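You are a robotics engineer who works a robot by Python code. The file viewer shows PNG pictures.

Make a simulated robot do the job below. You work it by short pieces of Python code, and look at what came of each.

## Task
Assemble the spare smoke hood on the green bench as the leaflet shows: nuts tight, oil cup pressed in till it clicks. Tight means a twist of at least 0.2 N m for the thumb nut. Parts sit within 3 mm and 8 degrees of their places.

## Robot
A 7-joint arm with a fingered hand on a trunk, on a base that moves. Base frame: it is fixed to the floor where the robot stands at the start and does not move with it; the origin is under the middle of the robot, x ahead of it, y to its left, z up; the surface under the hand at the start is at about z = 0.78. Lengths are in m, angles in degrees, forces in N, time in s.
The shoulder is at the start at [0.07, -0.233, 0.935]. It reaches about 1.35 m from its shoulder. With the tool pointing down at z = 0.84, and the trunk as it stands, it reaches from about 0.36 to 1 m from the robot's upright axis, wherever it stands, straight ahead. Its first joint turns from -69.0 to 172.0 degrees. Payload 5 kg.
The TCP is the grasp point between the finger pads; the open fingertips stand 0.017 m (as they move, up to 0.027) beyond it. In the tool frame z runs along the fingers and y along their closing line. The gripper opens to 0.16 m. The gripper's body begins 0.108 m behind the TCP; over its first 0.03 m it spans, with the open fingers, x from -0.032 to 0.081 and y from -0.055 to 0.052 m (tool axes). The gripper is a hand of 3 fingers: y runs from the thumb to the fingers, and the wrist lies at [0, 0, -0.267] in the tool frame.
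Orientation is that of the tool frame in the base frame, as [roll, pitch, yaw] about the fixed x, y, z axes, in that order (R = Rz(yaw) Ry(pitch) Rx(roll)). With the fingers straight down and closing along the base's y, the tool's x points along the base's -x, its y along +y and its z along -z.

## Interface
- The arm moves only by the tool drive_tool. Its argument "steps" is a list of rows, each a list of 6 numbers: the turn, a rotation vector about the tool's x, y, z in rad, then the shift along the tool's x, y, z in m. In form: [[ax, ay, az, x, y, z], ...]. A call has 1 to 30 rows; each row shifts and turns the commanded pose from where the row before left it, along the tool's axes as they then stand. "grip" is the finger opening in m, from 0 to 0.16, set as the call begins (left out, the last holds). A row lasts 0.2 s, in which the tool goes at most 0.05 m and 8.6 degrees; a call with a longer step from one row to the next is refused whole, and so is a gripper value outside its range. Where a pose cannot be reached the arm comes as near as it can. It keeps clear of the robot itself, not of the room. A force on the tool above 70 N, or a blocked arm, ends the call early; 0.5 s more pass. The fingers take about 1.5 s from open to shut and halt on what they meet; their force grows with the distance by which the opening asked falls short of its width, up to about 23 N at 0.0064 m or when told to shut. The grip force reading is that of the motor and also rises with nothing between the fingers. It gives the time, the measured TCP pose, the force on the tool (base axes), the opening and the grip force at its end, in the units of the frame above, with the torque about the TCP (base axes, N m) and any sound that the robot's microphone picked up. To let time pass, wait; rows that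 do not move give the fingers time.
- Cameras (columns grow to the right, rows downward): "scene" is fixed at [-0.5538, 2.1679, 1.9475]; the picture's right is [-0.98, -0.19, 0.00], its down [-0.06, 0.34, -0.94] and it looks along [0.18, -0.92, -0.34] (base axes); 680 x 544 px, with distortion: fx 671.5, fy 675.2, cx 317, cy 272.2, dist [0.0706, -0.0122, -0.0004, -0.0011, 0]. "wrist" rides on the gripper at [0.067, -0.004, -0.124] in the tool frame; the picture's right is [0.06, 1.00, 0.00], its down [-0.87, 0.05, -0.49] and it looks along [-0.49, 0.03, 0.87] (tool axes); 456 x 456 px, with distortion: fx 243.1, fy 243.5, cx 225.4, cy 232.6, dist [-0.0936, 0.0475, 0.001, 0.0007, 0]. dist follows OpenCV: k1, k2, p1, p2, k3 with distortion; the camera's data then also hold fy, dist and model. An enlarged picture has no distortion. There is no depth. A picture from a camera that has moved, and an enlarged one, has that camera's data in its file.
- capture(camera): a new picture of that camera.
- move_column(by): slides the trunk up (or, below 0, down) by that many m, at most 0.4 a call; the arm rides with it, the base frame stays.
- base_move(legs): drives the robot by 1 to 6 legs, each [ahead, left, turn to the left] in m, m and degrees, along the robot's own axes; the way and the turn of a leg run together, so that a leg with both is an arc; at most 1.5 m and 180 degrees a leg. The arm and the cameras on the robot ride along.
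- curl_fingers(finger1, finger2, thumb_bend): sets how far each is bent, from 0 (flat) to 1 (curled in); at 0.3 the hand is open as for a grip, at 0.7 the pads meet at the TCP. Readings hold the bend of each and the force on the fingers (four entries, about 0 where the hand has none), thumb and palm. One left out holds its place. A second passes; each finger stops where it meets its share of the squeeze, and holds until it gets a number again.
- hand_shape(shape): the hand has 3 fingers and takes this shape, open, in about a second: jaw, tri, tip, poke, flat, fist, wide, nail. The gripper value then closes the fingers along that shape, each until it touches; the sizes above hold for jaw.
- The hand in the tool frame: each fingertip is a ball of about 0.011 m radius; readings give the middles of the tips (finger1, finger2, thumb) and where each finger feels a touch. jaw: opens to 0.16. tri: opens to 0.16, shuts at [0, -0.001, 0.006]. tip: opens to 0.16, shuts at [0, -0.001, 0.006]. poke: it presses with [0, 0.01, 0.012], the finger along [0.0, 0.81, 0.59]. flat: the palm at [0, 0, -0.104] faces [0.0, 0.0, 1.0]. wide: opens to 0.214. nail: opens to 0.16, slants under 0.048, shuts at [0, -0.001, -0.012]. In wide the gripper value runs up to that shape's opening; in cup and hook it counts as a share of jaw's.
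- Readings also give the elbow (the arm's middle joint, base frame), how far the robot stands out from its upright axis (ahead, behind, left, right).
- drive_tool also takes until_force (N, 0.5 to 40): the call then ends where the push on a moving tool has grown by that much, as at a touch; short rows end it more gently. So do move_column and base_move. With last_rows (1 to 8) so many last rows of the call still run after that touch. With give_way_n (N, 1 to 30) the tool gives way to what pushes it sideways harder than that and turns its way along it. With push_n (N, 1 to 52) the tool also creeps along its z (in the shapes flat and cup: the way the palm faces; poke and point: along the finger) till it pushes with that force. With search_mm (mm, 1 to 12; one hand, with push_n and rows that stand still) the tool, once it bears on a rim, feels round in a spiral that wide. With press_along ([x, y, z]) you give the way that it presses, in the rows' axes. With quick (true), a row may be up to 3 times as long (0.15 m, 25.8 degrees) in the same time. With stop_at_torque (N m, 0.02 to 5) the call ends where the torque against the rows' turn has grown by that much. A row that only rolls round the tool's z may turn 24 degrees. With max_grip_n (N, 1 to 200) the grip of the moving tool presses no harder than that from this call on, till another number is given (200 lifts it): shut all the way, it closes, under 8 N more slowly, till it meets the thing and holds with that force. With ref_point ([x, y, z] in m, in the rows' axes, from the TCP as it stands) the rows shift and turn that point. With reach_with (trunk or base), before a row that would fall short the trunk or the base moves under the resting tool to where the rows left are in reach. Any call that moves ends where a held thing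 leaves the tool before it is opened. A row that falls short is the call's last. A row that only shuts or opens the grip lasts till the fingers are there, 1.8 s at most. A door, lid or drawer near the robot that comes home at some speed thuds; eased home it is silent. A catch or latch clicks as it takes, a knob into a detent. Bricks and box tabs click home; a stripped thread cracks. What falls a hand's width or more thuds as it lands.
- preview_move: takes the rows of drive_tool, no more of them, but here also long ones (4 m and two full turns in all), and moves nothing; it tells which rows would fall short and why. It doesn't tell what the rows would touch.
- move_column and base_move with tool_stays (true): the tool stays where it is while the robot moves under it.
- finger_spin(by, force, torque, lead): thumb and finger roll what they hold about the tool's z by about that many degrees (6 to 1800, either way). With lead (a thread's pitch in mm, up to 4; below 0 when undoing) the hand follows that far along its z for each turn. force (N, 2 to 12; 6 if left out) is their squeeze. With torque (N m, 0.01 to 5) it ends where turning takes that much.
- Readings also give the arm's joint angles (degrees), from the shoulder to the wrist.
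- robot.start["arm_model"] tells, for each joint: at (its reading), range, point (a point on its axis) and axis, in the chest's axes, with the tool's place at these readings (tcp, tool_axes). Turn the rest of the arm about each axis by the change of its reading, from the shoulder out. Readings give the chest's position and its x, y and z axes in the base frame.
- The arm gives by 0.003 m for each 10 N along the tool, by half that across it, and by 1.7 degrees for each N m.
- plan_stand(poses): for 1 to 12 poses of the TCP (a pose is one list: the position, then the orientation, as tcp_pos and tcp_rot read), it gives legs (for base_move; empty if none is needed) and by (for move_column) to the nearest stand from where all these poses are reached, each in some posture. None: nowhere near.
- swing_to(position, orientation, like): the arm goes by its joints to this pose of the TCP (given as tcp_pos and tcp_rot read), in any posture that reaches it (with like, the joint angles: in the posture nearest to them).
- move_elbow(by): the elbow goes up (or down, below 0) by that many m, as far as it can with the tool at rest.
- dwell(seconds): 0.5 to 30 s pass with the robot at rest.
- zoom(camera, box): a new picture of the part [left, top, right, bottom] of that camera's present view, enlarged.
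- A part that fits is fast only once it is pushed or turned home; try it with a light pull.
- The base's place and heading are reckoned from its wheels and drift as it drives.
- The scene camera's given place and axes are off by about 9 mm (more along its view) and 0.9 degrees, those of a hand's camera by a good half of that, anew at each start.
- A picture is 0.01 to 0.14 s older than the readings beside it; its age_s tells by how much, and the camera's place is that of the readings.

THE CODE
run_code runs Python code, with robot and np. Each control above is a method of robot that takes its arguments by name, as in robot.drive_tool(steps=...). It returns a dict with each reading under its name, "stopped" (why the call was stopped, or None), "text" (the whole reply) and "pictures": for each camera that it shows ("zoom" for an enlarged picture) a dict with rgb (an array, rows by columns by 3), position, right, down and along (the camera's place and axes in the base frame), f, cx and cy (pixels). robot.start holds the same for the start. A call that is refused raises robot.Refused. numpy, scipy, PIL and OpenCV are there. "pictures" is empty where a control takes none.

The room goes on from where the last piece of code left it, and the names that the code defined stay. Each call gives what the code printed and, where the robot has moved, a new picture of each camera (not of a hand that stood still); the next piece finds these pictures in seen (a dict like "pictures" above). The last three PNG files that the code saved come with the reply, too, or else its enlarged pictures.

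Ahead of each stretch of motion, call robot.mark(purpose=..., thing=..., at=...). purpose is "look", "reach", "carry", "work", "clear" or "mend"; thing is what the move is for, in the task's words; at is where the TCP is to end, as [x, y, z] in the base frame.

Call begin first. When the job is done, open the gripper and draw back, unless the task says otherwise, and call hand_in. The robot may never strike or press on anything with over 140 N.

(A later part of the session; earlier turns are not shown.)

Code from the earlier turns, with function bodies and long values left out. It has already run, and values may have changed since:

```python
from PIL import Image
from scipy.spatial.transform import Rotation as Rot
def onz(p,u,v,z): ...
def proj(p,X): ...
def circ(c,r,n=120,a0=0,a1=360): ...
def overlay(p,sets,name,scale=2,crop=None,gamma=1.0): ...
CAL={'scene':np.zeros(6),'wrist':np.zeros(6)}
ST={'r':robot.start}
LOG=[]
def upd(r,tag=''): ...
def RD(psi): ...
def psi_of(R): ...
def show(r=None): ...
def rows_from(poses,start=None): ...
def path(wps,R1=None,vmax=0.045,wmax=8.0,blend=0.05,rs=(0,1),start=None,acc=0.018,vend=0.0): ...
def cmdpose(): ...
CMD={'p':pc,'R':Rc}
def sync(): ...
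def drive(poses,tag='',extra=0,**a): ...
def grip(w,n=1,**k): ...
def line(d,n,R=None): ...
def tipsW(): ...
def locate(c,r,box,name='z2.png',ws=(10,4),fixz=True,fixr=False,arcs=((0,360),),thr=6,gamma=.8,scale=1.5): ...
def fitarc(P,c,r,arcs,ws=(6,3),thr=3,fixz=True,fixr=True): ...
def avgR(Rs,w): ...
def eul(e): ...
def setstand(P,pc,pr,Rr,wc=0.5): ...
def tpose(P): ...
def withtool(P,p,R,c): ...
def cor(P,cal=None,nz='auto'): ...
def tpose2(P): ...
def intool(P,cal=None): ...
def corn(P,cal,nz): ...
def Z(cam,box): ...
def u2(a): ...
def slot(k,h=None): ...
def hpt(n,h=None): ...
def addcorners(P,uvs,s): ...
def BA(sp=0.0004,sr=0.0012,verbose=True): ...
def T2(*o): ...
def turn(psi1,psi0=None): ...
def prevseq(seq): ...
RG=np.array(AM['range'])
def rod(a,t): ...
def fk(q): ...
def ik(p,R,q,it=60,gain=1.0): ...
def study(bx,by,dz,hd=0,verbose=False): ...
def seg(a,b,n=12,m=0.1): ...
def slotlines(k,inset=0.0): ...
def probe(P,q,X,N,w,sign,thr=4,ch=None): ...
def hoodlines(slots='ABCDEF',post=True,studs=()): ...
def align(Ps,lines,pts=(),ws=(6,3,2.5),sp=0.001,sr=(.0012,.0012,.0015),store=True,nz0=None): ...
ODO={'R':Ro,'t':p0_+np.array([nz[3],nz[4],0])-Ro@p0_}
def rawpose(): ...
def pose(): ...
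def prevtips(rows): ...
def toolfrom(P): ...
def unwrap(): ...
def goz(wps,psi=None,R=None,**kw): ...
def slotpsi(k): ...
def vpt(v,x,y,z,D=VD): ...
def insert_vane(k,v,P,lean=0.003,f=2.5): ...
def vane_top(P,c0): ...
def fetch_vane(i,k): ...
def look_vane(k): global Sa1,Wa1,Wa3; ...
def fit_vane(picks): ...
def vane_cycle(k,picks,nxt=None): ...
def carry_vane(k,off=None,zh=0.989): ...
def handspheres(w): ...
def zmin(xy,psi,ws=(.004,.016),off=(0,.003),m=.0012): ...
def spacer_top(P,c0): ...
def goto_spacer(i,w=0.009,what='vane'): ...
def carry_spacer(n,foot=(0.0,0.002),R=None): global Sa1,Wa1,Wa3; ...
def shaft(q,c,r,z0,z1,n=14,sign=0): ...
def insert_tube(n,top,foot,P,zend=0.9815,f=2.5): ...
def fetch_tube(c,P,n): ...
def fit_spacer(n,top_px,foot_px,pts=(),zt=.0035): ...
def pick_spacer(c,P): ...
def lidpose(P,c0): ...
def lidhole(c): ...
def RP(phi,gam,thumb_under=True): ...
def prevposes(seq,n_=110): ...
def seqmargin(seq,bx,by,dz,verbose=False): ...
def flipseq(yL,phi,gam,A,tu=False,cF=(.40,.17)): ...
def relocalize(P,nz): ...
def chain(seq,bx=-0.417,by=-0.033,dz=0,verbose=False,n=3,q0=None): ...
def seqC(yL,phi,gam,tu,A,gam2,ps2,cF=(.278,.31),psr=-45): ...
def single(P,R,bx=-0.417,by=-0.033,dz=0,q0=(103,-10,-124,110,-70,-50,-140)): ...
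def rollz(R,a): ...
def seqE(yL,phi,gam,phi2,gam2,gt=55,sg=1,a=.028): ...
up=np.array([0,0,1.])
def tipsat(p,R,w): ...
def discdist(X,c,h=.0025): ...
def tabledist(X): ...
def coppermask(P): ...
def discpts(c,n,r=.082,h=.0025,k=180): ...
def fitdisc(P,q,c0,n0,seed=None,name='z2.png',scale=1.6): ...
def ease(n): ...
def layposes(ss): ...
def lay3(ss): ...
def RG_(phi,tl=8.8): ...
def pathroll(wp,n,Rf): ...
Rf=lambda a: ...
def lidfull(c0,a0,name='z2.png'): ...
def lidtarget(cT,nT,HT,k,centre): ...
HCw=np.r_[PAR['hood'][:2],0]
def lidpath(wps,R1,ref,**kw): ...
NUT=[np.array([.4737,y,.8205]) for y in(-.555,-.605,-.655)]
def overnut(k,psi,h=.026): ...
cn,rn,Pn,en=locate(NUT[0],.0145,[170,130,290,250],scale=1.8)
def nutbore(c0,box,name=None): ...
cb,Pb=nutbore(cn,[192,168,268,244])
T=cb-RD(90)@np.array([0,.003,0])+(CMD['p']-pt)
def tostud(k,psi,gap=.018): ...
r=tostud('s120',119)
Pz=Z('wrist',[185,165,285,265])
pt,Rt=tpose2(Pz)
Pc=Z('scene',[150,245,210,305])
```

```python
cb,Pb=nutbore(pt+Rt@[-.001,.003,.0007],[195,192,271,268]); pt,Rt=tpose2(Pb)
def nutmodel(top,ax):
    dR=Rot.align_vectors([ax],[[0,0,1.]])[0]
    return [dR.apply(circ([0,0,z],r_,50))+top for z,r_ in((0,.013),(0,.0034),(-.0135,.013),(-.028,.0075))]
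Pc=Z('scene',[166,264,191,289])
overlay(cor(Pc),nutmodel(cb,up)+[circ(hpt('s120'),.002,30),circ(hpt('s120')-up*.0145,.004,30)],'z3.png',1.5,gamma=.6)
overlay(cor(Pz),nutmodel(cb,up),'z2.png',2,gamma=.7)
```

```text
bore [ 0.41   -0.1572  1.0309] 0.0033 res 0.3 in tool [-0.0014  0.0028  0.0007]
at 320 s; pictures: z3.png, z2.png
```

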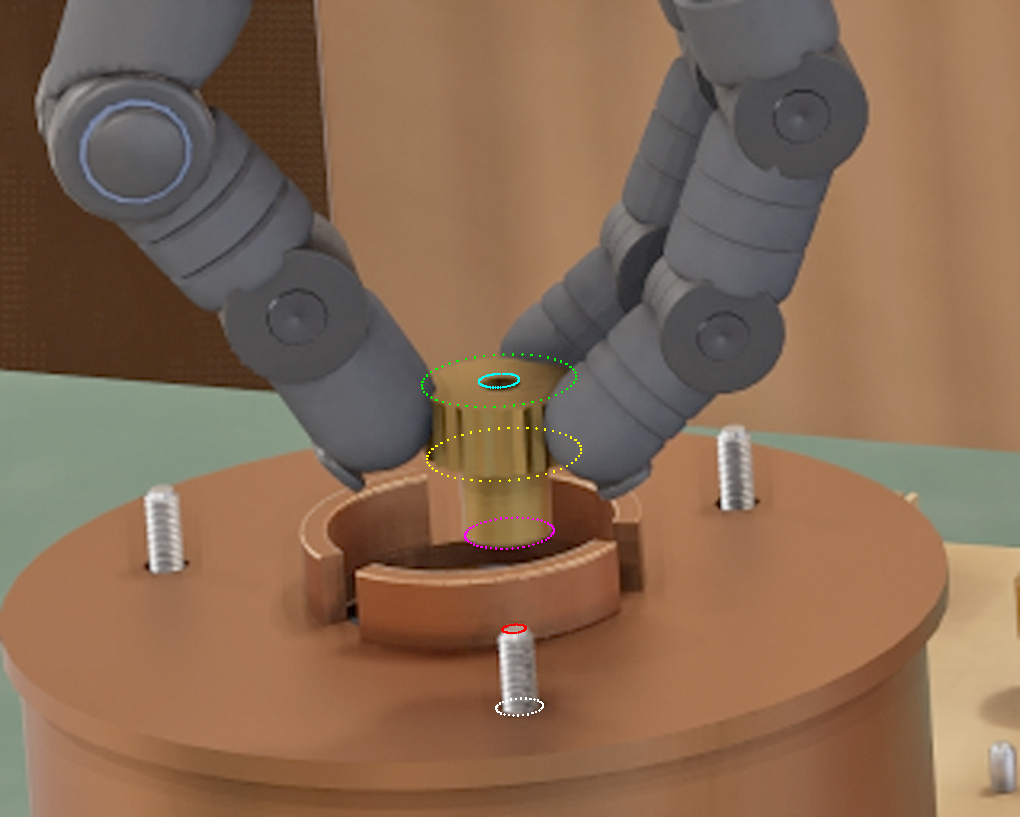

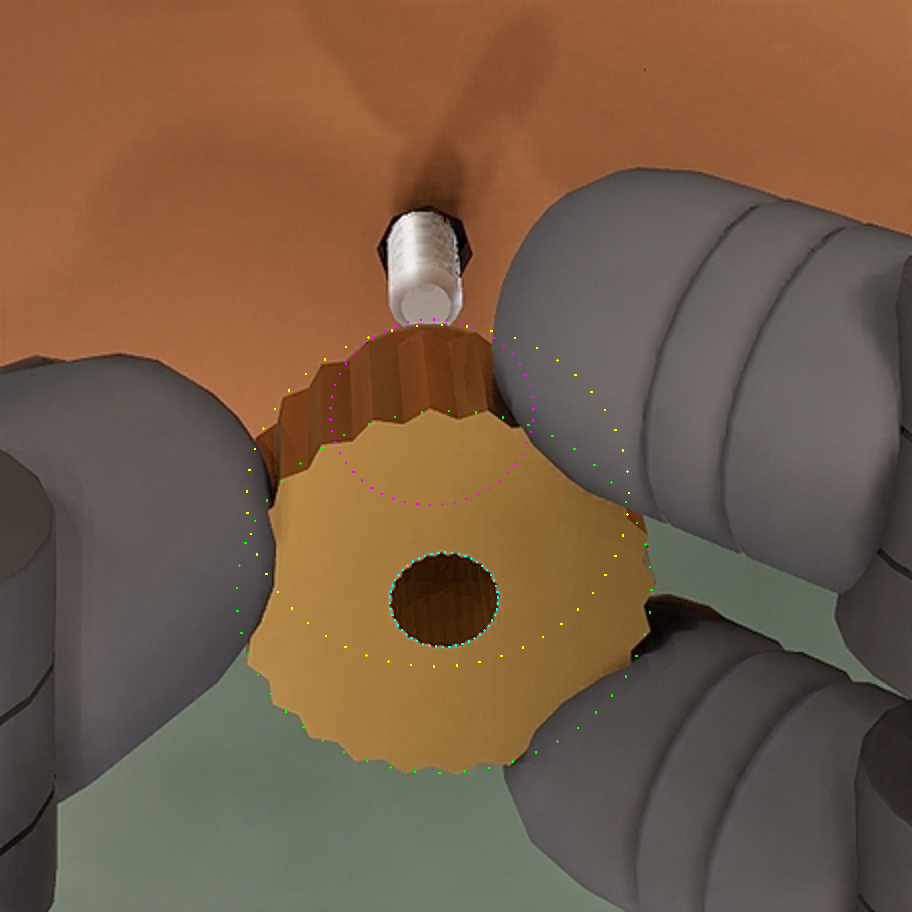

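```python
def nutdown(k,cb,Pb,f=2.5,depth=.012):
    d=hpt(k)-(cb-up*.028); p0=CMD['p'].copy(); base=p0+d; R=CMD['R']; print('   corr',d.round(4))
    ps=[(np.r_[p0[:2]+d[:2]*t,z],R) for t,z in((.6,p0[2]-.004),(1,p0[2]-.009),(1,base[2]+.004),(1,base[2]+.001))]+[(base-up*z,R) for z in np.arange(.0015,depth+.001,.0025)]
    r=drive(ps,'nutdown',until_force=f); print('   depth',round(base[2]-CMD['p'][2],4)); return r,base
r,base=nutdown('s120',cb,Pb)
Pc=Z('scene',[166,266,191,291]); Image.fromarray(Pc['rgb']).save('z3.png')
pt,Rt=pose(); cb2,Pb2=nutbore(pt+Rt@[-.001,.003,.0007],[195,192,271,268],'z2.png')
```

```text
corr [ 0.0008 -0.001  -0.0181]
t 322.8 pos [0.4106, -0.1575, 1.0025] rot [-180.0, 0.0, -60.9] F [-1.7, -1.8, 0.0] T [0.02, 0.03, -0.01] w 0.0163 gf 8.8 stopped stopped in row 9: the force on the tool changed by as much as was asked; the commanded pose now lies on the row's line, as far along as the tool got
   tips [[0.0152, 0.0148, 0.0057], [-0.0149, 0.0196, 0.0069], [0.0001, -0.0188, 0.0035]] ff [3.2, 6.6, 0.0, 0.0, 6.9, 0.1] q [121.6, 24.0, -121.6, 93.6, -70.5, 27.2, -52.5] {'touch': [[0.0082, 0.011, 0.0062], [-0.0103, 0.0114, 0.0071], [0.0003, -0.0098, 0.0035]], "joints allow a turn about the tool's z of": [220.0, -130.0], 'stopped in row 9': "the force on the tool changed by as much as was asked; the commanded pose now lies on the row's line, as far along as the tool got"}
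   cmd [ 0.4142 -0.1577  1.0024] psi -241.0
   depth 0.0109
   bore [ 0.4107 -0.1579  1.0018] 0.0034 res 0.38 in tool [-0.0014  0.0031  0.0011]
at 323 s; pictures: scene, wrist, z3.png, z2.png
```

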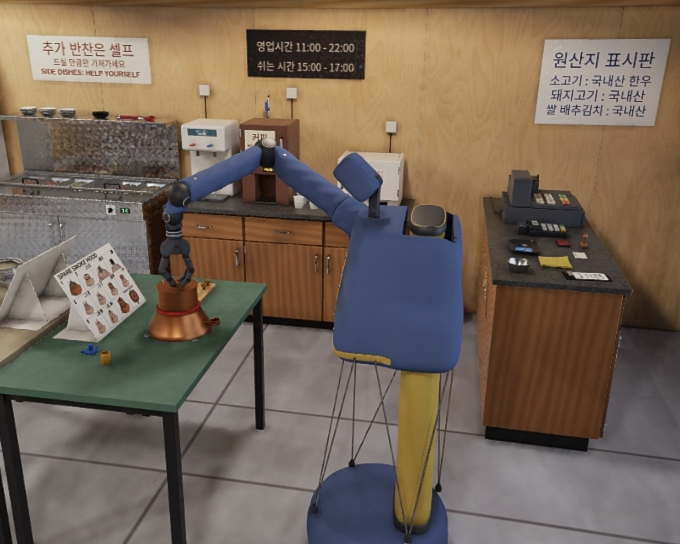

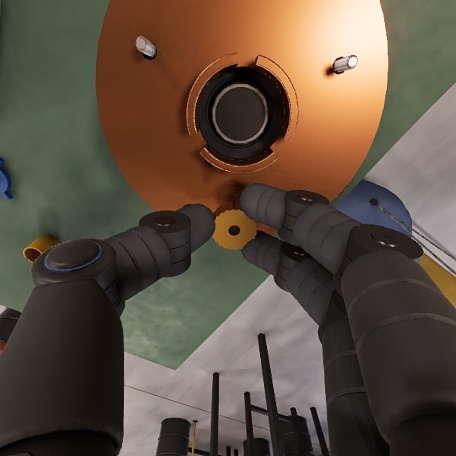

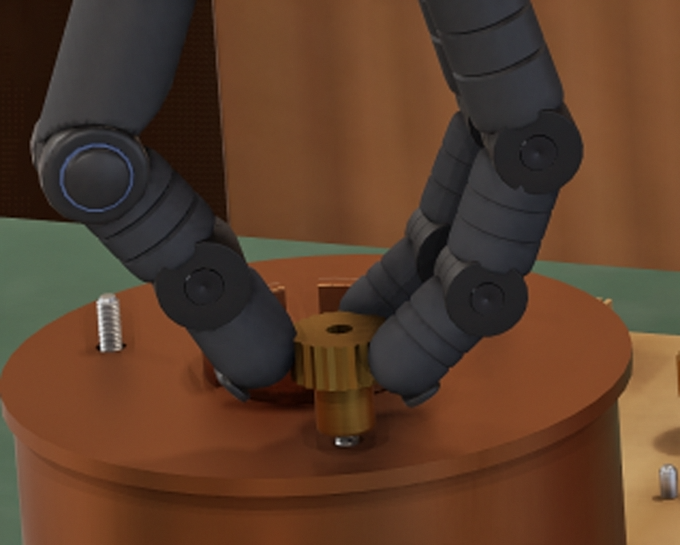

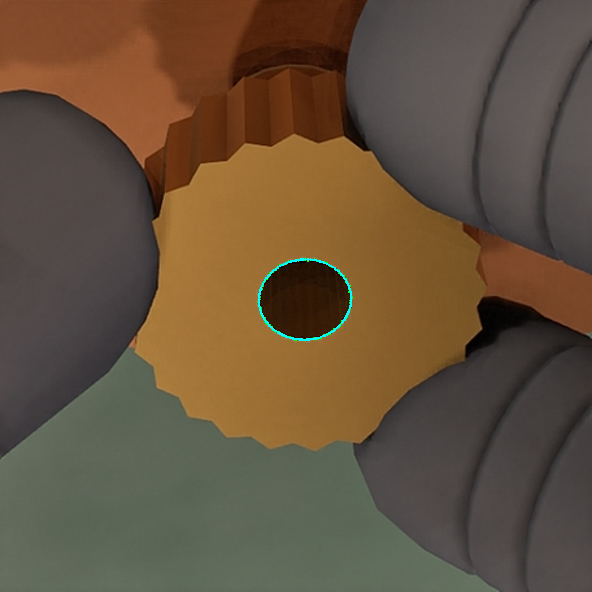

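```python
robot.mark(purpose='work',thing='thumb nut',at=[0.41,-0.158,0.999])
r=upd(robot.finger_spin(by=720,torque=0.3,lead=1.0),'spin'); print(r['text'][:1500]); 
Pc=Z('scene',[166,266,191,291]); Image.fromarray(Pc['rgb']).save('z3.png')
sync(); pt,Rt=pose(); cb2,Pb2=nutbore(np.r_[hpt('s120')[:2],1.0],[195,192,271,268],'z2.png'); print(CMD['p'],psi_of(CMD['R']))
```

```text
time_s: 362.7
tcp_pos: [0.4074, -0.1579, 1.0]
tcp_rot: [179.6, -0.3, 118.8]
wrist_force: [-0.5, -0.8, 0.5]
mean force: [-0.14, 0.44, -0.01]
wrist_torque: [0.03, 0.0, 0.0]
grip_width: 0.023
finger_force: 0.1
shape: tip
bend: [0.64, 0.64, 0.64]
finger forces: [0.1, 0.0, 0.0, 0.0, 0.1, 0.0]
fingertips: [[0.0156, 0.0214, 0.0065], [-0.0152, 0.0234, 0.0063], [-0.0004, -0.0237, 0.0049]]
joint angles: [111.8, 27.9, -105.4, 92.3, -83.9, 18.6, 124.3]
elbow: [0.1368, -0.4949, 1.3911]
trunk travel left (down, up): [-0.597, 0.343]
robot x, y, heading: [-0.4167, -0.0334, 0.3]
stands out: [0.899, 0.28, 0.28, 0.56]
chest position: [-0.409, -0.0371, 1.2062]
chest axes: [[1.0, 0.0036, -0.0051], [-0.0036, 1.0, 0.0032], [0.0051, -0.0032, 1.0]]
fingers rolled: 720.0
strokes: 5
   bore [ 0.4104 -0.158   1.    ] 0.0034 res 0.4 in tool [ 0.0011 -0.0003  0.0002]
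[ 0.41089767 -0.15851105  1.00021517] -61.419163163191726
at 363 s; pictures: scene, wrist, z3.png, z2.png
```

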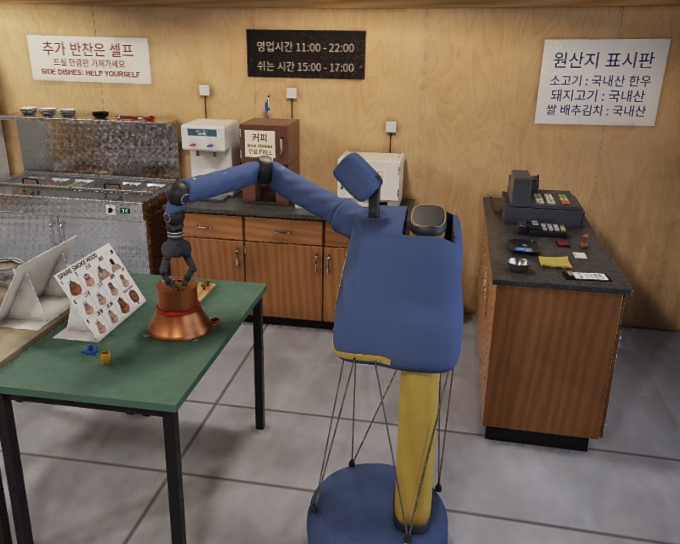

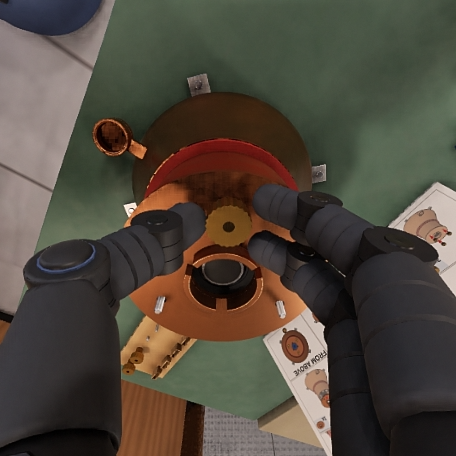

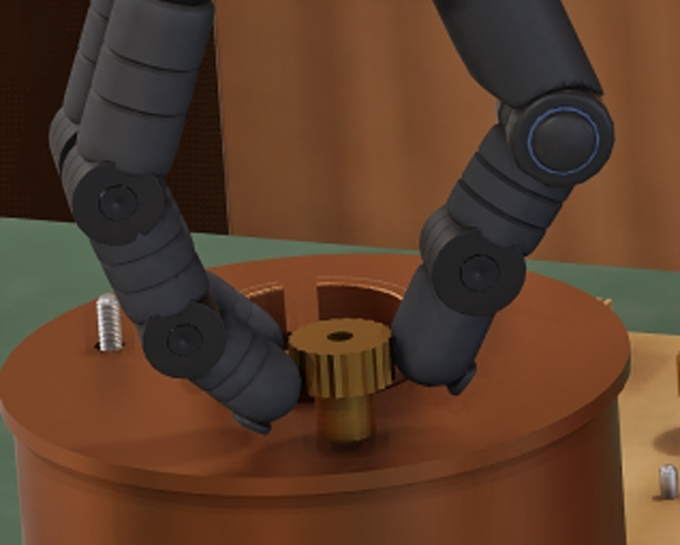

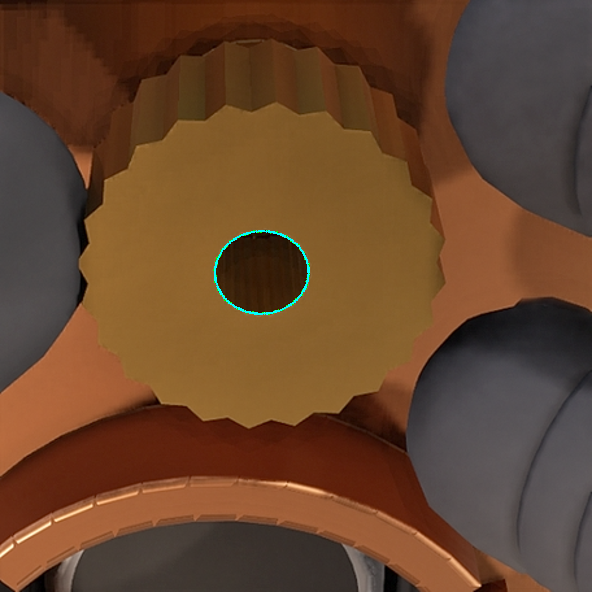

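```python
def j7(): return ST['r']['joint angles'][6]
def rollrows(a,vmax=23.):
    n=1
    while True:
        v=np.minimum(np.minimum((np.arange(n)+.8)*11,(n-np.arange(n)-.2)*11),vmax)
        if v.sum()>=abs(a): break
        n+=1
    return [[0.,0.,float(np.radians(a*x/v.sum())),0.,0.,0.] for x in v]
def rawdrive(rows,tag,**k):
    r=upd(robot.drive_tool(steps=rows,**k),tag)
    if r['stopped'] or any(a in k for a in('push_n','give_way_n','until_force','stop_at_torque')): sync()
    else:
        for w in rows: CMD['p']=CMD['p']+CMD['R']@np.array(w[3:]); CMD['R']=CMD['R']@Rot.from_rotvec(w[:3]).as_matrix()
    print(tag,'t',r['time_s'],'pos',r['tcp_pos'],'rot',r['tcp_rot'],'F',r['wrist_force'],'T',r['wrist_torque'],'w',r['grip_width'],'ff',r['finger forces'],'q',r['joint angles'][4:],'stopped',r['stopped'],{k:v for k,v in r.items() if k not in robot.start and k not in('pictures','text','touch')}); return r
def back(w=.032,to=-155,target=None):
    first=[[0.]*6]
    if target is not None:
        Rv=RD(psi_of(CMD['R'])); first=rows_from([(np.array(target),Rv)],(CMD['p'],CMD['R']))
    return rawdrive(first+rollrows(to-j7()),'back',grip=float(w))
def stroke(a,gn=10,tq=.12,vmax=23.):
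    r=rawdrive([[0.]*6],'close',grip=0.0,max_grip_n=gn)
    if r['stopped']: return r
    return rawdrive(rollrows(a,vmax),'turn',stop_at_torque=tq)
AX_=np.array([.4106,-.158,1.0006])
r=back(target=AX_)
if not r['stopped']: r=stroke(155-j7())
Pc=Z('scene',[166,266,191,291]); Image.fromarray(Pc['rgb']).save('z3.png')
```

```text
back t 366.3 pos [0.4073, -0.1566, 1.0006] rot [-179.9, 0.1, 37.9] F [-0.2, -0.2, 0.0] T [0.0, 0.02, -0.02] w 0.0315 ff [0.0, 0.1, 0.0, 0.0, 0.0, 0.0] q [-53.7, 34.3, -144.7] stopped None {"joints allow a turn about the tool's z of": [320.0, -30.0]}
close t 367.6 pos [0.4081, -0.1578, 1.0005] rot [-179.9, 0.1, 37.8] F [0.4, -0.9, 0.2] T [0.02, -0.02, -0.04] w 0.0144 ff [1.7, 1.1, 0.0, 0.0, 1.6, 0.0] q [-53.7, 34.3, -144.6] stopped None {'mean force': [0.17, -0.17, 0.22], "joints allow a turn about the tool's z of": [320.0, -30.0]}
turn t 371.3 pos [0.4051, -0.156, 0.9993] rot [-179.9, -0.1, 98.3] F [1.6, 2.0, 0.0] T [0.02, -0.01, 0.04] w 0.0128 ff [6.8, 6.0, 0.0, 0.1, 7.4, 0.0] q [-74.1, 25.0, 147.5] stopped None {"joints allow a turn about the tool's z of": [20.0, -330.0]}
at 371 s; pictures: scene, wrist, z3.png
```

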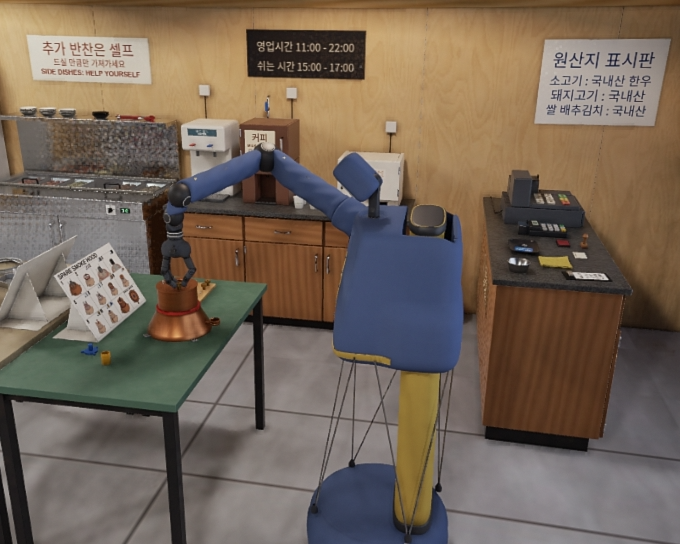

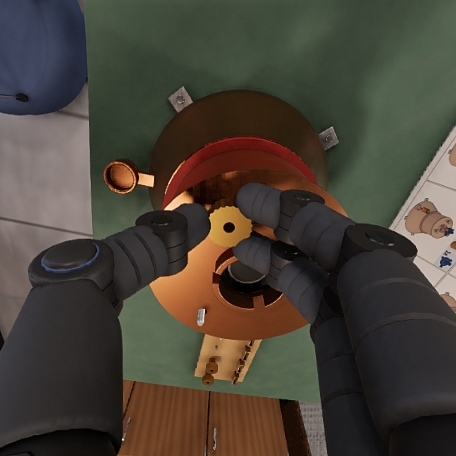

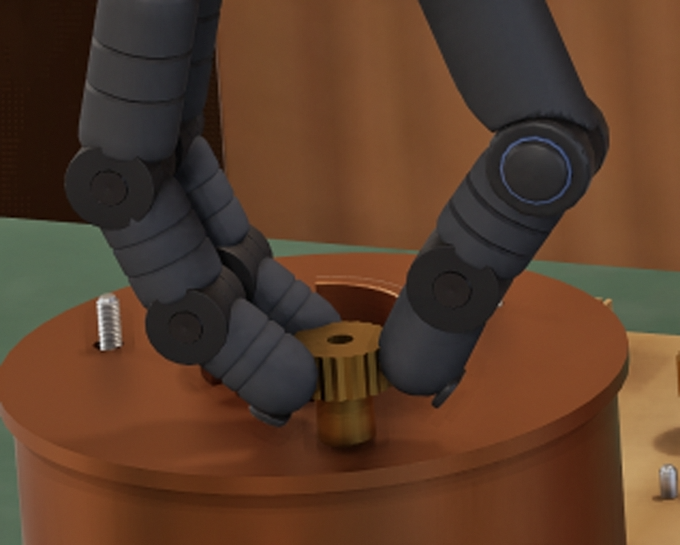

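```python
r=back()
if not r['stopped']: r=stroke(150-j7(),gn=14,tq=.12,vmax=16)
Pc=Z('scene',[166,266,191,291]); Image.fromarray(Pc['rgb']).save('z3.png')
Pn1=Z('wrist',[195,192,271,268]); Image.fromarray(Pn1['rgb']).save('z2.png')
```

```text
back t 375.9 pos [0.3934, -0.1604, 0.9949] rot [179.7, 2.9, 19.0] F [0.2, -0.4, 1.1] T [-0.09, -0.01, -0.03] w 0.0319 ff [2.2, 0.1, 0.0, 0.0, 0.0, 0.1] q [-43.7, 39.2, -121.1] stopped stopped in row 16: the force on the tool passed its limit at 73 N (the readings are from after the stop); the commanded pose is now the measured one {"joints allow a turn about the tool's z of": [300.0, -50.0], 'stops so far': '1, the hardest at 73 N', 'stopped in row 16': 'the force on the tool passed its limit at 73 N (the readings are from after the stop); the commanded pose is now the measured one'}
at 376 s; hardest force stop 73 N; pictures: scene, wrist, z3.png, z2.png
```

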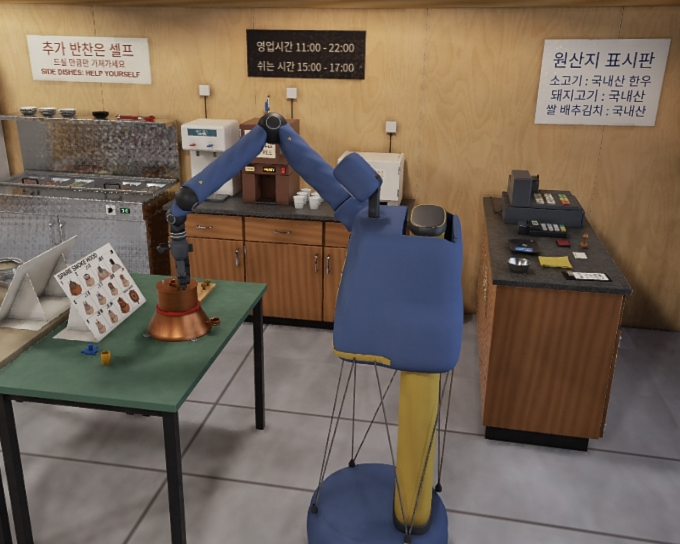

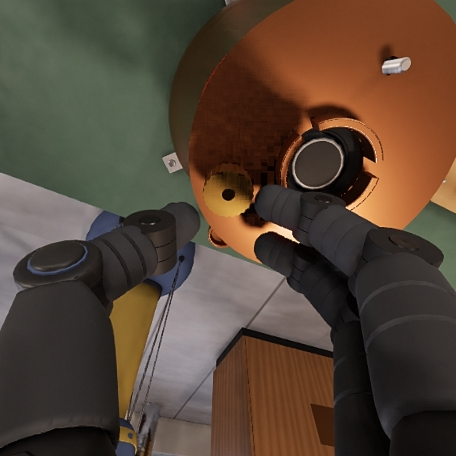

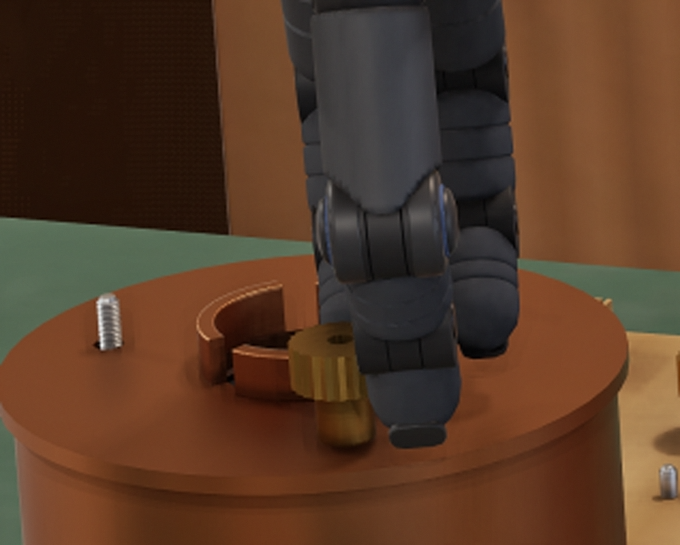

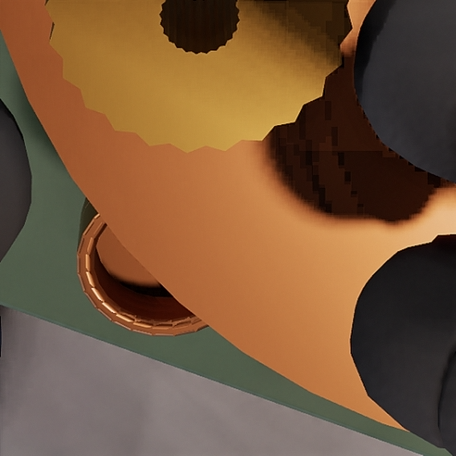

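```python
r=ST['r']; print(r['text'][:1600]); p,R=pose(); X=np.array(r['fingertips'])@R.T+p
print('tips',X.round(4),'r from hood axis',np.linalg.norm(X[:,:2]-HCw[:2],axis=1).round(4),'from stud',np.linalg.norm(X[:,:2]-hpt('s120')[:2],axis=1).round(4))
print('touch',[None if t is None else (R@np.array(t)+p).round(4) for t in r.get('touch',[])])
print('CMD',CMD['p'],psi_of(CMD['R']))
for t,x in LOG[-5:]: print(t,x['tcp_pos'],x['joint angles'],x['elbow'],x['chest position'],x['fingertips'])
Pz=Z('wrist',[180,100,400,320]); Image.fromarray((255*(Pz['rgb']/255.)**.6).astype(np.uint8)).resize((912,912),Image.BICUBIC).save('z2.png')
Pc=Z('scene',[135,255,230,350]); Image.fromarray(Pc['rgb']).save('z3.png')
```

```text
time_s: 375.9
tcp_pos: [0.3934, -0.1604, 0.9949]
tcp_rot: [179.7, 2.9, 19.0]
wrist_force: [0.2, -0.4, 1.1]
wrist_torque: [-0.09, -0.01, -0.03]
grip_width: 0.0319
finger_force: 0.1
shape: tip
bend: [0.64, 0.62, 0.62]
finger forces: [2.2, 0.1, 0.0, 0.0, 0.0, 0.1]
fingertips: [[0.015, 0.023, 0.0048], [-0.0147, 0.0272, 0.0056], [0.0001, -0.0279, 0.0059]]
touch: [[0.0168, 0.0194, 0.0073], -, -]
joint angles: [134.7, 13.2, -146.6, 98.1, -43.7, 39.2, -121.1]
elbow: [0.0694, -0.3726, 1.5699]
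joints allow a turn about the tool's z of: [300.0, -50.0]
trunk travel left (down, up): [-0.597, 0.343]
robot x, y, heading: [-0.4164, -0.0332, 0.3]
stands out: [0.902, 0.28, 0.28, 0.432]
chest position: [-0.4064, -0.0354, 1.2062]
chest axes: [[1.0, 0.0039, -0.0072], [-0.0039, 1.0, 0.0007], [0.0072, -0.0007, 1.0]]
stops so far: 1, the hardest at 73 N
stopped in row 16: the force on the tool passed its limit at 73 N (the readings are from after the stop); the commanded pose is now the measured one
tips [[ 0.4189 -0.1779  0.9895]
 [ 0.3921 -0.1915  0.9902]
 [ 0.3883 -0.1346  0.9889]] r from hood axis [0.0369 0.0498 0.0899] from stud [0.0213 0.0381 0.0326]
touch [array([ 0.4193, -0.174 ,  0.9869]), None, None]
CMD [ 0.39163286 -0.16761949  0.99872843] -160.7001807539873
spin [0.4074, -0.1579, 1.0] [111.8, 27.9, -105.4, 92.3, -83.9, 18.6, 124.3] [0.1368, -0.4949, 1.3911] [-0.409, -0.0371, 1.2062] [[0.0156, 0.0214, 0.0065], [-0.0152, 0.0234, 0.0063], [-0.0004, -0.0237, 0.0049]]
back [0.4073, -0.1566, 1.0006] [130.4, 18.0, -137.4, 96.2, -53.7, 34.3, -144.7] [0.0852, -0.4172, 1.5347] [-0.4091, -0.0367, 1.2063] [[0.0149, 0.0265, 0.006], [-0.0151, 0.0258, 0.0079], [0.0002, -0.0283, 0.0051]]
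close [0.4081, -0.1578, 1.0005] [130.3, 18.0, -137.4, 96.2, -53.7, 34.3, -144.6] [0.0852, -0.4172, 1.5347] [-0.4092, -0.0367, 1.2063] [[0.0146, 0.0144, 0.0069], [-0.0152, 0.0145, 0.0068], [0.0, -0.0231, 0.0046]]
turn [0.4051, -0.156, 0.9993] [119.2, 25.2, -117.6, 93.7, -74.1, 25.0, 147.5] [0.1196, -0.4769, 1.4479] [-0.409, -0.0386, 1.2064] [[0.016, 0.0134, 0.0055], [-0.015, 0.0136, 0.0057], [0.0002, -0.0221, 0.0056]]
back [0.3934, -0.1604, 0.9949] [134.7, 13.2, -146.6, 98.1, -43.7, 39.2, -121.1] [0.0694, -0.3726, 1.5699] [-0.4064, -0.0354, 1.2062] [[0.015, 0.023, 0.0048], [-0.0147, 0.0272, 0.0056], [0.0001, -0.0279, 0.0059]]
at 376 s; pictures: z2.png, z3.png
```

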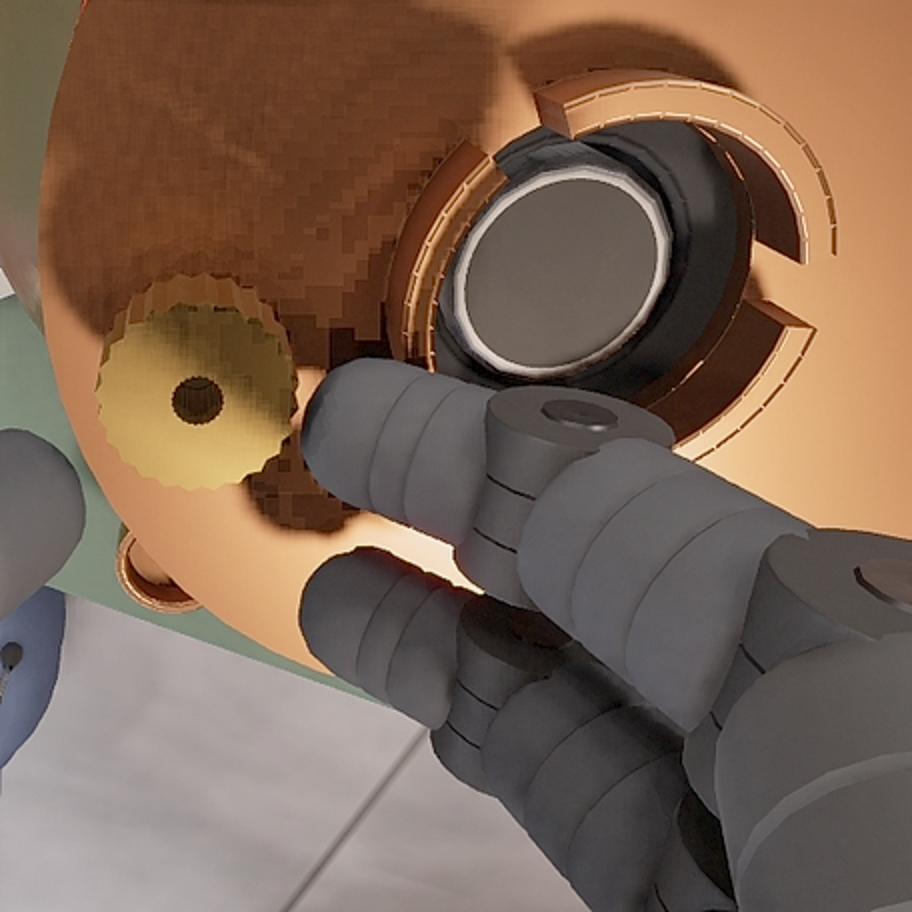

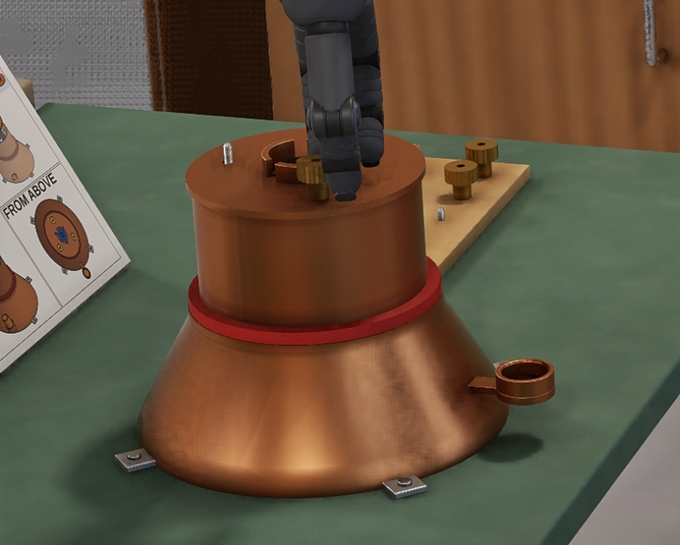

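```python
CMD['p'],CMD['R']=pose(); print(CMD['p'])
def nullrange(P,R,bx=-0.417,by=-0.033,dz=0,q0=(121.6,24,-121.6,93.6,-70.5,27.2,-52.5),mg=3):
    p=np.array(P)-[bx+.012,by-.003,1.206+dz]; q,e=ik(p,R,np.array(q0,float),it=50)
    if e>2e-3: return None
    out=[]
    for sg in (1,-1):
        qq=q.copy(); prev=None; L=0
        for i in range(150):
            J=fk(qq)[2]; nv=np.linalg.svd(J)[2][-1]; nv*=np.sign(nv[2])*sg if prev is None else np.sign(nv@prev); prev=nv
            q2,e=ik(p,R,qq+nv*2,it=2,gain=0); m=np.minimum(q2-RG[:,0],RG[:,1]-q2)[:6]
            if m.min()<mg: break
            qq=q2; L+=2
        out.append((L,qq.round(0),int(m.argmin())+1))
    return q.round(0),out
for bx,by,dz in [(-.417,-.033,0),(-.417,-.033,.15),(-.417,-.033,.3),(-.3,-.033,0),(-.3,-.033,.15),(-.3,-.033,.3),(-.2,-.1,.15),(-.2,-.1,.3),(-.417,-.2,.15)]:
    q,o=nullrange([.4106,-.158,1.0],RD(90),bx,by,dz); print((bx,by,dz),'span',o[0][0]+o[1][0],o[0][1][:6],o[0][2],o[1][1][:6],o[1][2])
```

```text
[ 0.39751474 -0.16086578  0.9949    ]
(-0.417, -0.033, 0) span 58 [ 114.   27. -109.   92.  -81.   21.] 5 [ 133.   15. -143.   97.  -46.   36.] 3
(-0.417, -0.033, 0.15) span 64 [  99.   29. -104.   92.  -80.    7.] 5 [ 121.   16. -143.   97.  -44.   25.] 3
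(-0.417, -0.033, 0.3) span 76 [ 82.  28. -96.  86. -80.  -6.] 5 [ 109.   15. -144.   92.  -40.   17.] 3
(-0.3, -0.033, 0) span 62 [ 116.   33. -107.  111.  -80.   19.] 5 [ 140.   19. -144.  114.  -42.   31.] 3
(-0.3, -0.033, 0.15) span 66 [  99.   34. -103.  110.  -80.    5.] 5 [ 126.   19. -143.  113.  -42.   17.] 3
(-0.3, -0.033, 0.3) span 72 [ 82.  34. -97. 105. -80.  -9.] 5 [ 111.   19. -143.  108.  -41.    6.] 3
(-0.2, -0.1, 0.15) span 76 [  98.   29. -100.  122.  -81.    3.] 5 [ 130.   10. -144.  124.  -34.   13.] 3
(-0.2, -0.1, 0.3) span 74 [  82.   29. -100.  116.  -81.  -12.] 5 [ 113.   11. -144.  119.  -37.    0.] 3
(-0.417, -0.2, 0.15) span 74 [  97.   14. -102.   84.  -81.    8.] 5 [ 121.   -0. -143.   91.  -36.   31.] 3
at 376 s; pictures: none, as the robot has not moved
```

```python
for bx,by,dz in [(-.417,-.033,0),(-.417,-.033,.15),(-.417,-.033,.3),(-.417,-.033,-.15),(-.2,-.1,0),(-.2,-.1,.3)]:
    o=nullrange([.4106,-.158,1.0],RD(90),bx,by,dz)
    if o is None: continue
    q,o=o; nv=np.linalg.svd(fk(q)[2])[2][-1]; nv*=np.sign(nv[2]); print((bx,by,dz),q,nv.round(2),'span',o[0][0]+o[1][0])
for t,x in LOG[-45:]:
    if 'joint angles' in x: print(t,x['time_s'],x['joint angles'])
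p,R=CMD['p'],CMD['R']
rows=rows_from([(p+up*.004,R),(p+up*.008,R)],(p,R)); print(robot.preview_move(steps=rows)['text'][:400])
```

```text
(-0.417, -0.033, 0) [ 124.   23. -127.   95.  -65.   29.  -22.] [-0.34  0.21  0.59 -0.08 -0.6  -0.27 -0.22] span 58
(-0.417, -0.033, 0.15) [ 111.   24. -124.   94.  -63.   17.  -21.] [-0.35  0.2   0.62 -0.08 -0.56 -0.28 -0.22] span 64
(-0.417, -0.033, 0.3) [  98.   24. -122.   89.  -61.    8.  -24.] [-0.35  0.19  0.64 -0.08 -0.52 -0.3  -0.25] span 76
(-0.417, -0.033, -0.15) [ 136.   19. -131.   90.  -68.   43.  -26.] [-0.3   0.2   0.55 -0.1  -0.64 -0.29 -0.26] span 46
(-0.2, -0.1, 0) [ 129.   25. -119.  124.  -62.   23.    5.] [-0.44  0.21  0.59 -0.03 -0.62 -0.13 -0.1 ] span 78
(-0.2, -0.1, 0.3) [  99.   23. -122.  118.  -61.   -5.    0.] [-0.43  0.25  0.6  -0.04 -0.59 -0.17 -0.14] span 74
 215.8 [129.1, 30.6, -118.7, 121.3, -66.5, 28.6, -2.6]
 218.4 [130.3, 59.0, -133.5, 136.5, -70.9, 8.1, -18.8]
 220.3 [124.4, 59.9, -131.5, 135.2, -71.0, 4.2, -20.1]
grip 221.8 [124.5, 60.1, -131.5, 135.3, -70.9, 3.9, -20.1]
 225.6 [131.8, 25.6, -115.6, 117.7, -67.6, 30.0, -0.5]
lower 230.9 [124.2, 25.8, -118.8, 120.3, -63.3, 19.6, 1.5]
release 233.4 [128.1, 26.5, -116.9, 119.6, -65.2, 24.5, 0.7]
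 236.4 [110.9, -7.3, -116.2, 97.2, -59.0, 17.0, 14.9]
 239.9 [109.0, -7.7, -117.2, 96.8, -58.5, 15.1, 14.8]
 241.3 [109.0, -7.7, -117.2, 96.8, -58.5, 15.1, 14.8]
 242.4 [110.2, -7.2, -116.0, 97.3, -59.3, 16.1, 14.9]
 245.8 [125.7, 25.1, -110.6, 117.1, -71.0, 26.1, 26.6]
 252.2 [123.3, 24.2, -122.4, 88.5, -73.1, 30.2, -3.7]
 258.3 [106.5, 0.7, -125.7, 68.7, -62.1, 27.7, -20.2]
down 259.7 [105.0, 0.3, -127.3, 68.2, -60.0, 26.9, -19.5]
grip 261.0 [105.0, 0.3, -127.2, 68.3, -60.0, 26.9, -19.5]
lift 262.0 [105.5, 0.4, -127.0, 68.5, -60.4, 27.2, -19.5]
 264.7 [109.6, -5.1, -119.8, 94.2, -57.2, 17.0, -20.7]
set 265.7 [109.1, -5.1, -119.6, 95.0, -57.1, 16.1, -20.0]
release 268.0 [111.6, -4.6, -118.7, 95.8, -57.5, 18.2, -19.5]
scoop 271.6 [105.9, -1.5, -133.0, 128.3, -35.5, -69.0, -11.5]
pinch 273.9 [108.1, 0.2, -128.4, 129.3, -42.3, -65.6, -7.7]
arc 276.9 [118.8, -4.4, -116.1, 93.3, -57.2, 21.4, -23.7]
flip 281.4 [95.0, 14.6, -109.2, 127.8, -48.8, -58.1, 149.8]
lay 283.7 [90.6, 15.0, -131.7, 127.8, 13.8, -69.6, 101.7]
out 285.6 [83.7, 20.3, -129.7, 132.4, 28.3, -71.6, 80.3]
toregrip 291.3 [106.2, -1.0, -111.6, 106.4, -64.6, 0.5, 0.1]
down 292.7 [104.2, -1.3, -112.9, 106.0, -63.9, -1.6, 0.0]
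grip 293.9 [104.2, -1.3, -112.9, 106.0, -63.9, -1.5, 0.0]
 295.8 [105.6, 4.0, -113.0, 105.5, -66.4, 0.3, 8.0]
lidcarry 300.5 [124.9, 25.7, -126.6, 91.6, -60.5, 33.7, -113.1]
lidover 302.5 [123.6, 33.3, -127.7, 92.0, -63.8, 31.2, -122.0]
lower 304.7 [120.2, 34.4, -124.5, 91.9, -65.6, 28.2, -122.7]
release 307.8 [124.9, 30.9, -125.5, 90.0, -74.0, 29.2, -118.1]
shape 308.7 [124.9, 30.9, -125.5, 90.0, -74.0, 29.2, -118.2]
 312.4 [109.2, 44.7, -126.6, 73.9, -71.7, 18.9, -62.0]
down 314.0 [107.7, 44.3, -127.5, 73.0, -69.5, 18.8, -61.9]
grip 315.6 [107.6, 44.3, -127.5, 73.0, -69.5, 18.8, -61.9]
 320.2 [123.6, 23.7, -121.4, 93.1, -71.7, 29.2, -53.1]
nutdown 322.8 [121.6, 24.0, -121.6, 93.6, -70.5, 27.2, -52.5]
spin 362.7 [111.8, 27.9, -105.4, 92.3, -83.9, 18.6, 124.3]
back 366.3 [130.4, 18.0, -137.4, 96.2, -53.7, 34.3, -144.7]
close 367.6 [130.3, 18.0, -137.4, 96.2, -53.7, 34.3, -144.6]
turn 371.3 [119.2, 25.2, -117.6, 93.7, -74.1, 25.0, 147.5]
back 375.9 [134.7, 13.2, -146.6, 98.1, -43.7, 39.2, -121.1]
every row is in reach
fingertips at the last pose, as now bent (base frame): [[0.409, -0.184, 1.0], [0.382, -0.198, 1.001], [0.378, -0.141, 1.002]]
at 376 s; pictures: scene, wrist
```

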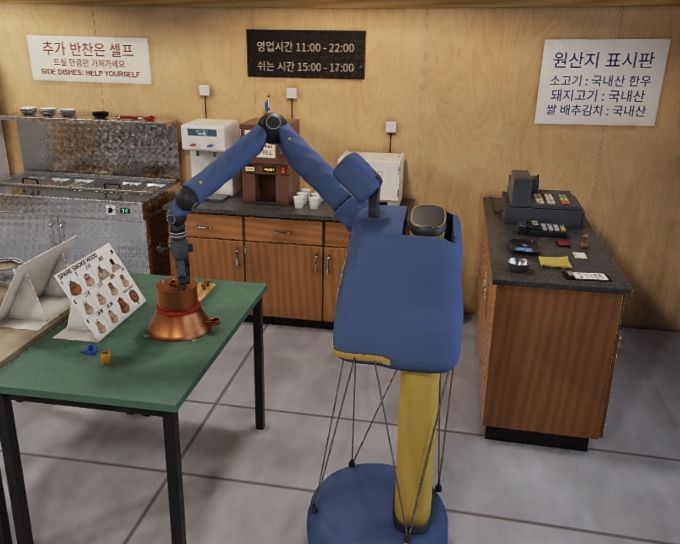

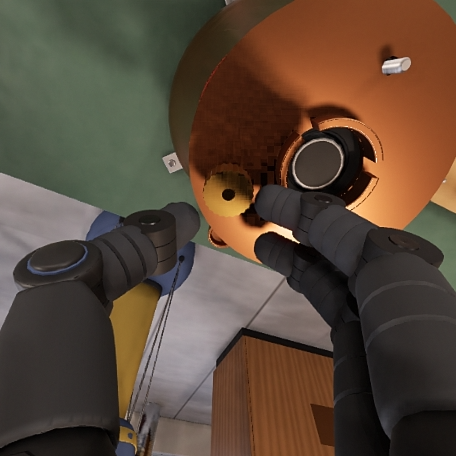

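```python
Pq=robot.capture(camera='wrist'); print({k:v for k,v in Pq.items() if k not in('pictures',)}.keys()); Pw=Pq['pictures']['wrist']
pk,Rk=toolfrom(Pw); print('from camera',pk.round(4),Rot.from_matrix(Rk).as_euler('xyz',degrees=True).round(1))
pc,Rc=cmdpose()[:2]; print('cmd',pc.round(4),Rot.from_matrix(Rc).as_euler('xyz',degrees=True).round(1))
p,R=pose(); print('read',p.round(4),Rot.from_matrix(R).as_euler('xyz',degrees=True).round(1))
for nm,(a,b) in dict(cam=(pk,Rk),cmd=(pc,Rc),read=(p,R)).items():
    q=withtool(Pw,a,b,CAL['wrist']); print(nm,proj(q,np.r_[hpt('s120')[:2],.999]).round(1),proj(q,hpt('s0')).round(1))
print(Pq['text'][:700])
Image.fromarray(Pw['rgb']).resize((912,912),Image.BICUBIC).save('z2.png')
```

```text
dict_keys(['stopped', 'text', 'taken'])
from camera [ 0.3899 -0.1684  0.9995] [179.7   2.1  19.2]
cmd [ 0.3916 -0.1676  0.9987] [179.8   2.3  19.3]
read [ 0.3975 -0.1609  0.9949] [179.7   2.9  18.8]
cam [[226.9 189.6]] [[406.5  57.4]]
cmd [[227.1 193.7]] [[406.7  62.6]]
read [[234.4 211.3]] [[413.8  81.7]]
taken
at 376 s; pictures: scene, wrist, z2.png
```

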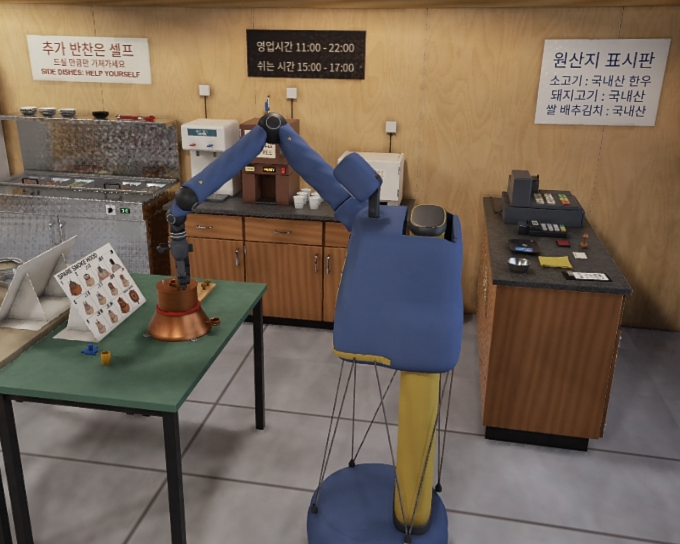

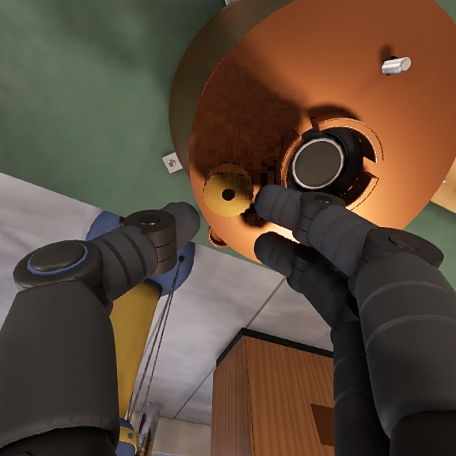

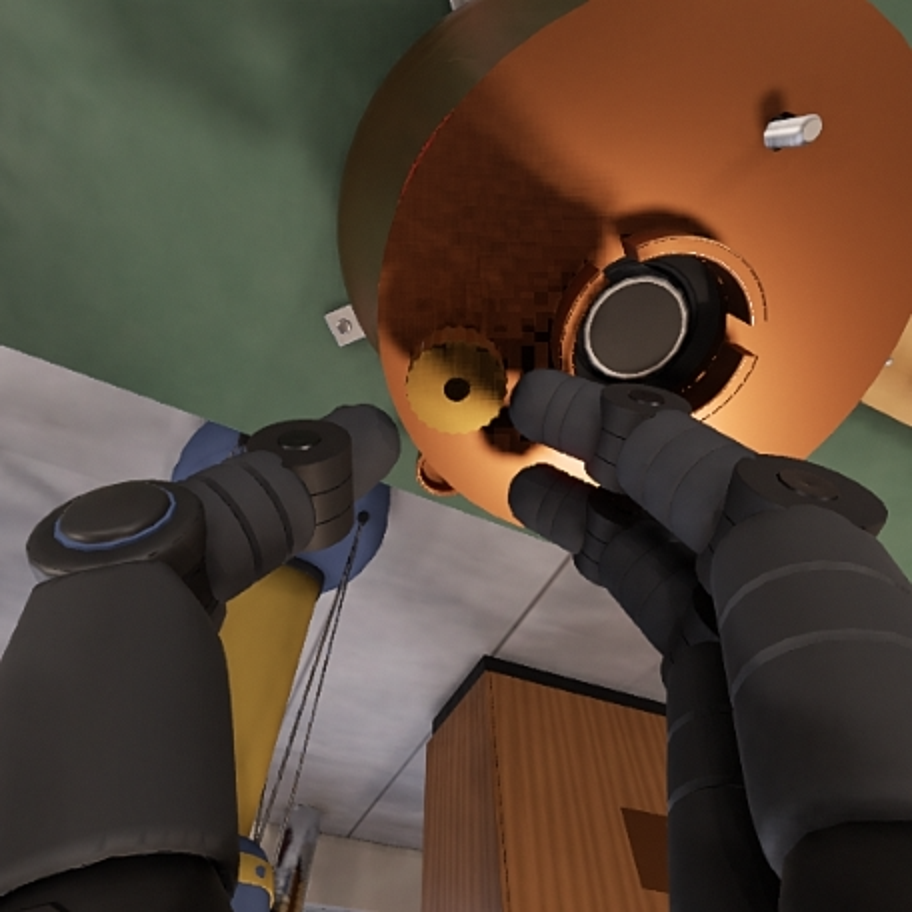

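```python
CMD['p'],CMD['R']=pc,Rc
robot.mark(purpose='mend',thing='thumb nut',at=[0.406,-0.157,1.0])
ps=path([pc+up*.016,AX_+up*.018],RD(psi_of(Rc)-15),start=(pc,Rc),vmax=.012,acc=.005,blend=.008,rs=(.3,1))
print(robot.preview_move(steps=rows_from(ps,(pc,Rc)))['text'][:80])
r=drive(ps,'mend')
if not r['stopped']:
    r=upd(robot.move_elbow(by=-0.07),'elbow'); show(); print(r['elbow']); print(cmdpose()[0],CMD['p'])
    cb2,Pb2=nutbore(np.r_[hpt('s120')[:2],.999],[190,170,266,246],'z2.png')
```

```text
every row is in reach
fingertips at the last pose, as now bent (base frame): [[0
t 377.8 pos [0.4069, -0.1585, 1.0189] rot [-180.0, 0.0, 4.6] F [0.7, 0.3, 0.4] T [0.03, 0.02, 0.01] w 0.0328 gf 0.0 stopped None
   tips [[0.0154, 0.0268, 0.0063], [-0.0147, 0.0272, 0.0056], [0.0001, -0.0279, 0.0059]] ff [0.0, 0.0, 0.0, 0.0, 0.0, 0.0] q [128.6, 20.0, -132.1, 95.0, -60.3, 33.3, -114.2] {"joints allow a turn about the tool's z of": [290.0, -60.0], 'stops so far': '1, the hardest at 73 N'}
   cmd [ 0.4106 -0.158   1.0186] psi -175.7
t 379.0 pos [0.4055, -0.1575, 1.019] rot [-179.9, 0.0, 4.6] F [0.5, -0.8, -1.1] T [0.01, 0.01, -0.02] w 0.0328 gf 0.0 stopped None
   tips [[0.0154, 0.0268, 0.0063], [-0.0147, 0.0272, 0.0056], [0.0001, -0.0279, 0.0059]] ff [0.0, 0.0, 0.1, 0.1, 0.0, 0.0] q [119.5, 25.2, -116.1, 92.9, -76.1, 25.6, -119.7] {'stops so far': '1, the hardest at 73 N'}
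[0.1179, -0.4752, 1.4521]
[ 0.41073596 -0.15806666  1.01857748] [ 0.4106 -0.158   1.0186]
   bore [ 0.4108 -0.1581  0.999 ] 0.0034 res 0.29 in tool [0.0009 0.0003 0.0198]
at 379 s; pictures: scene, wrist, z2.png
```

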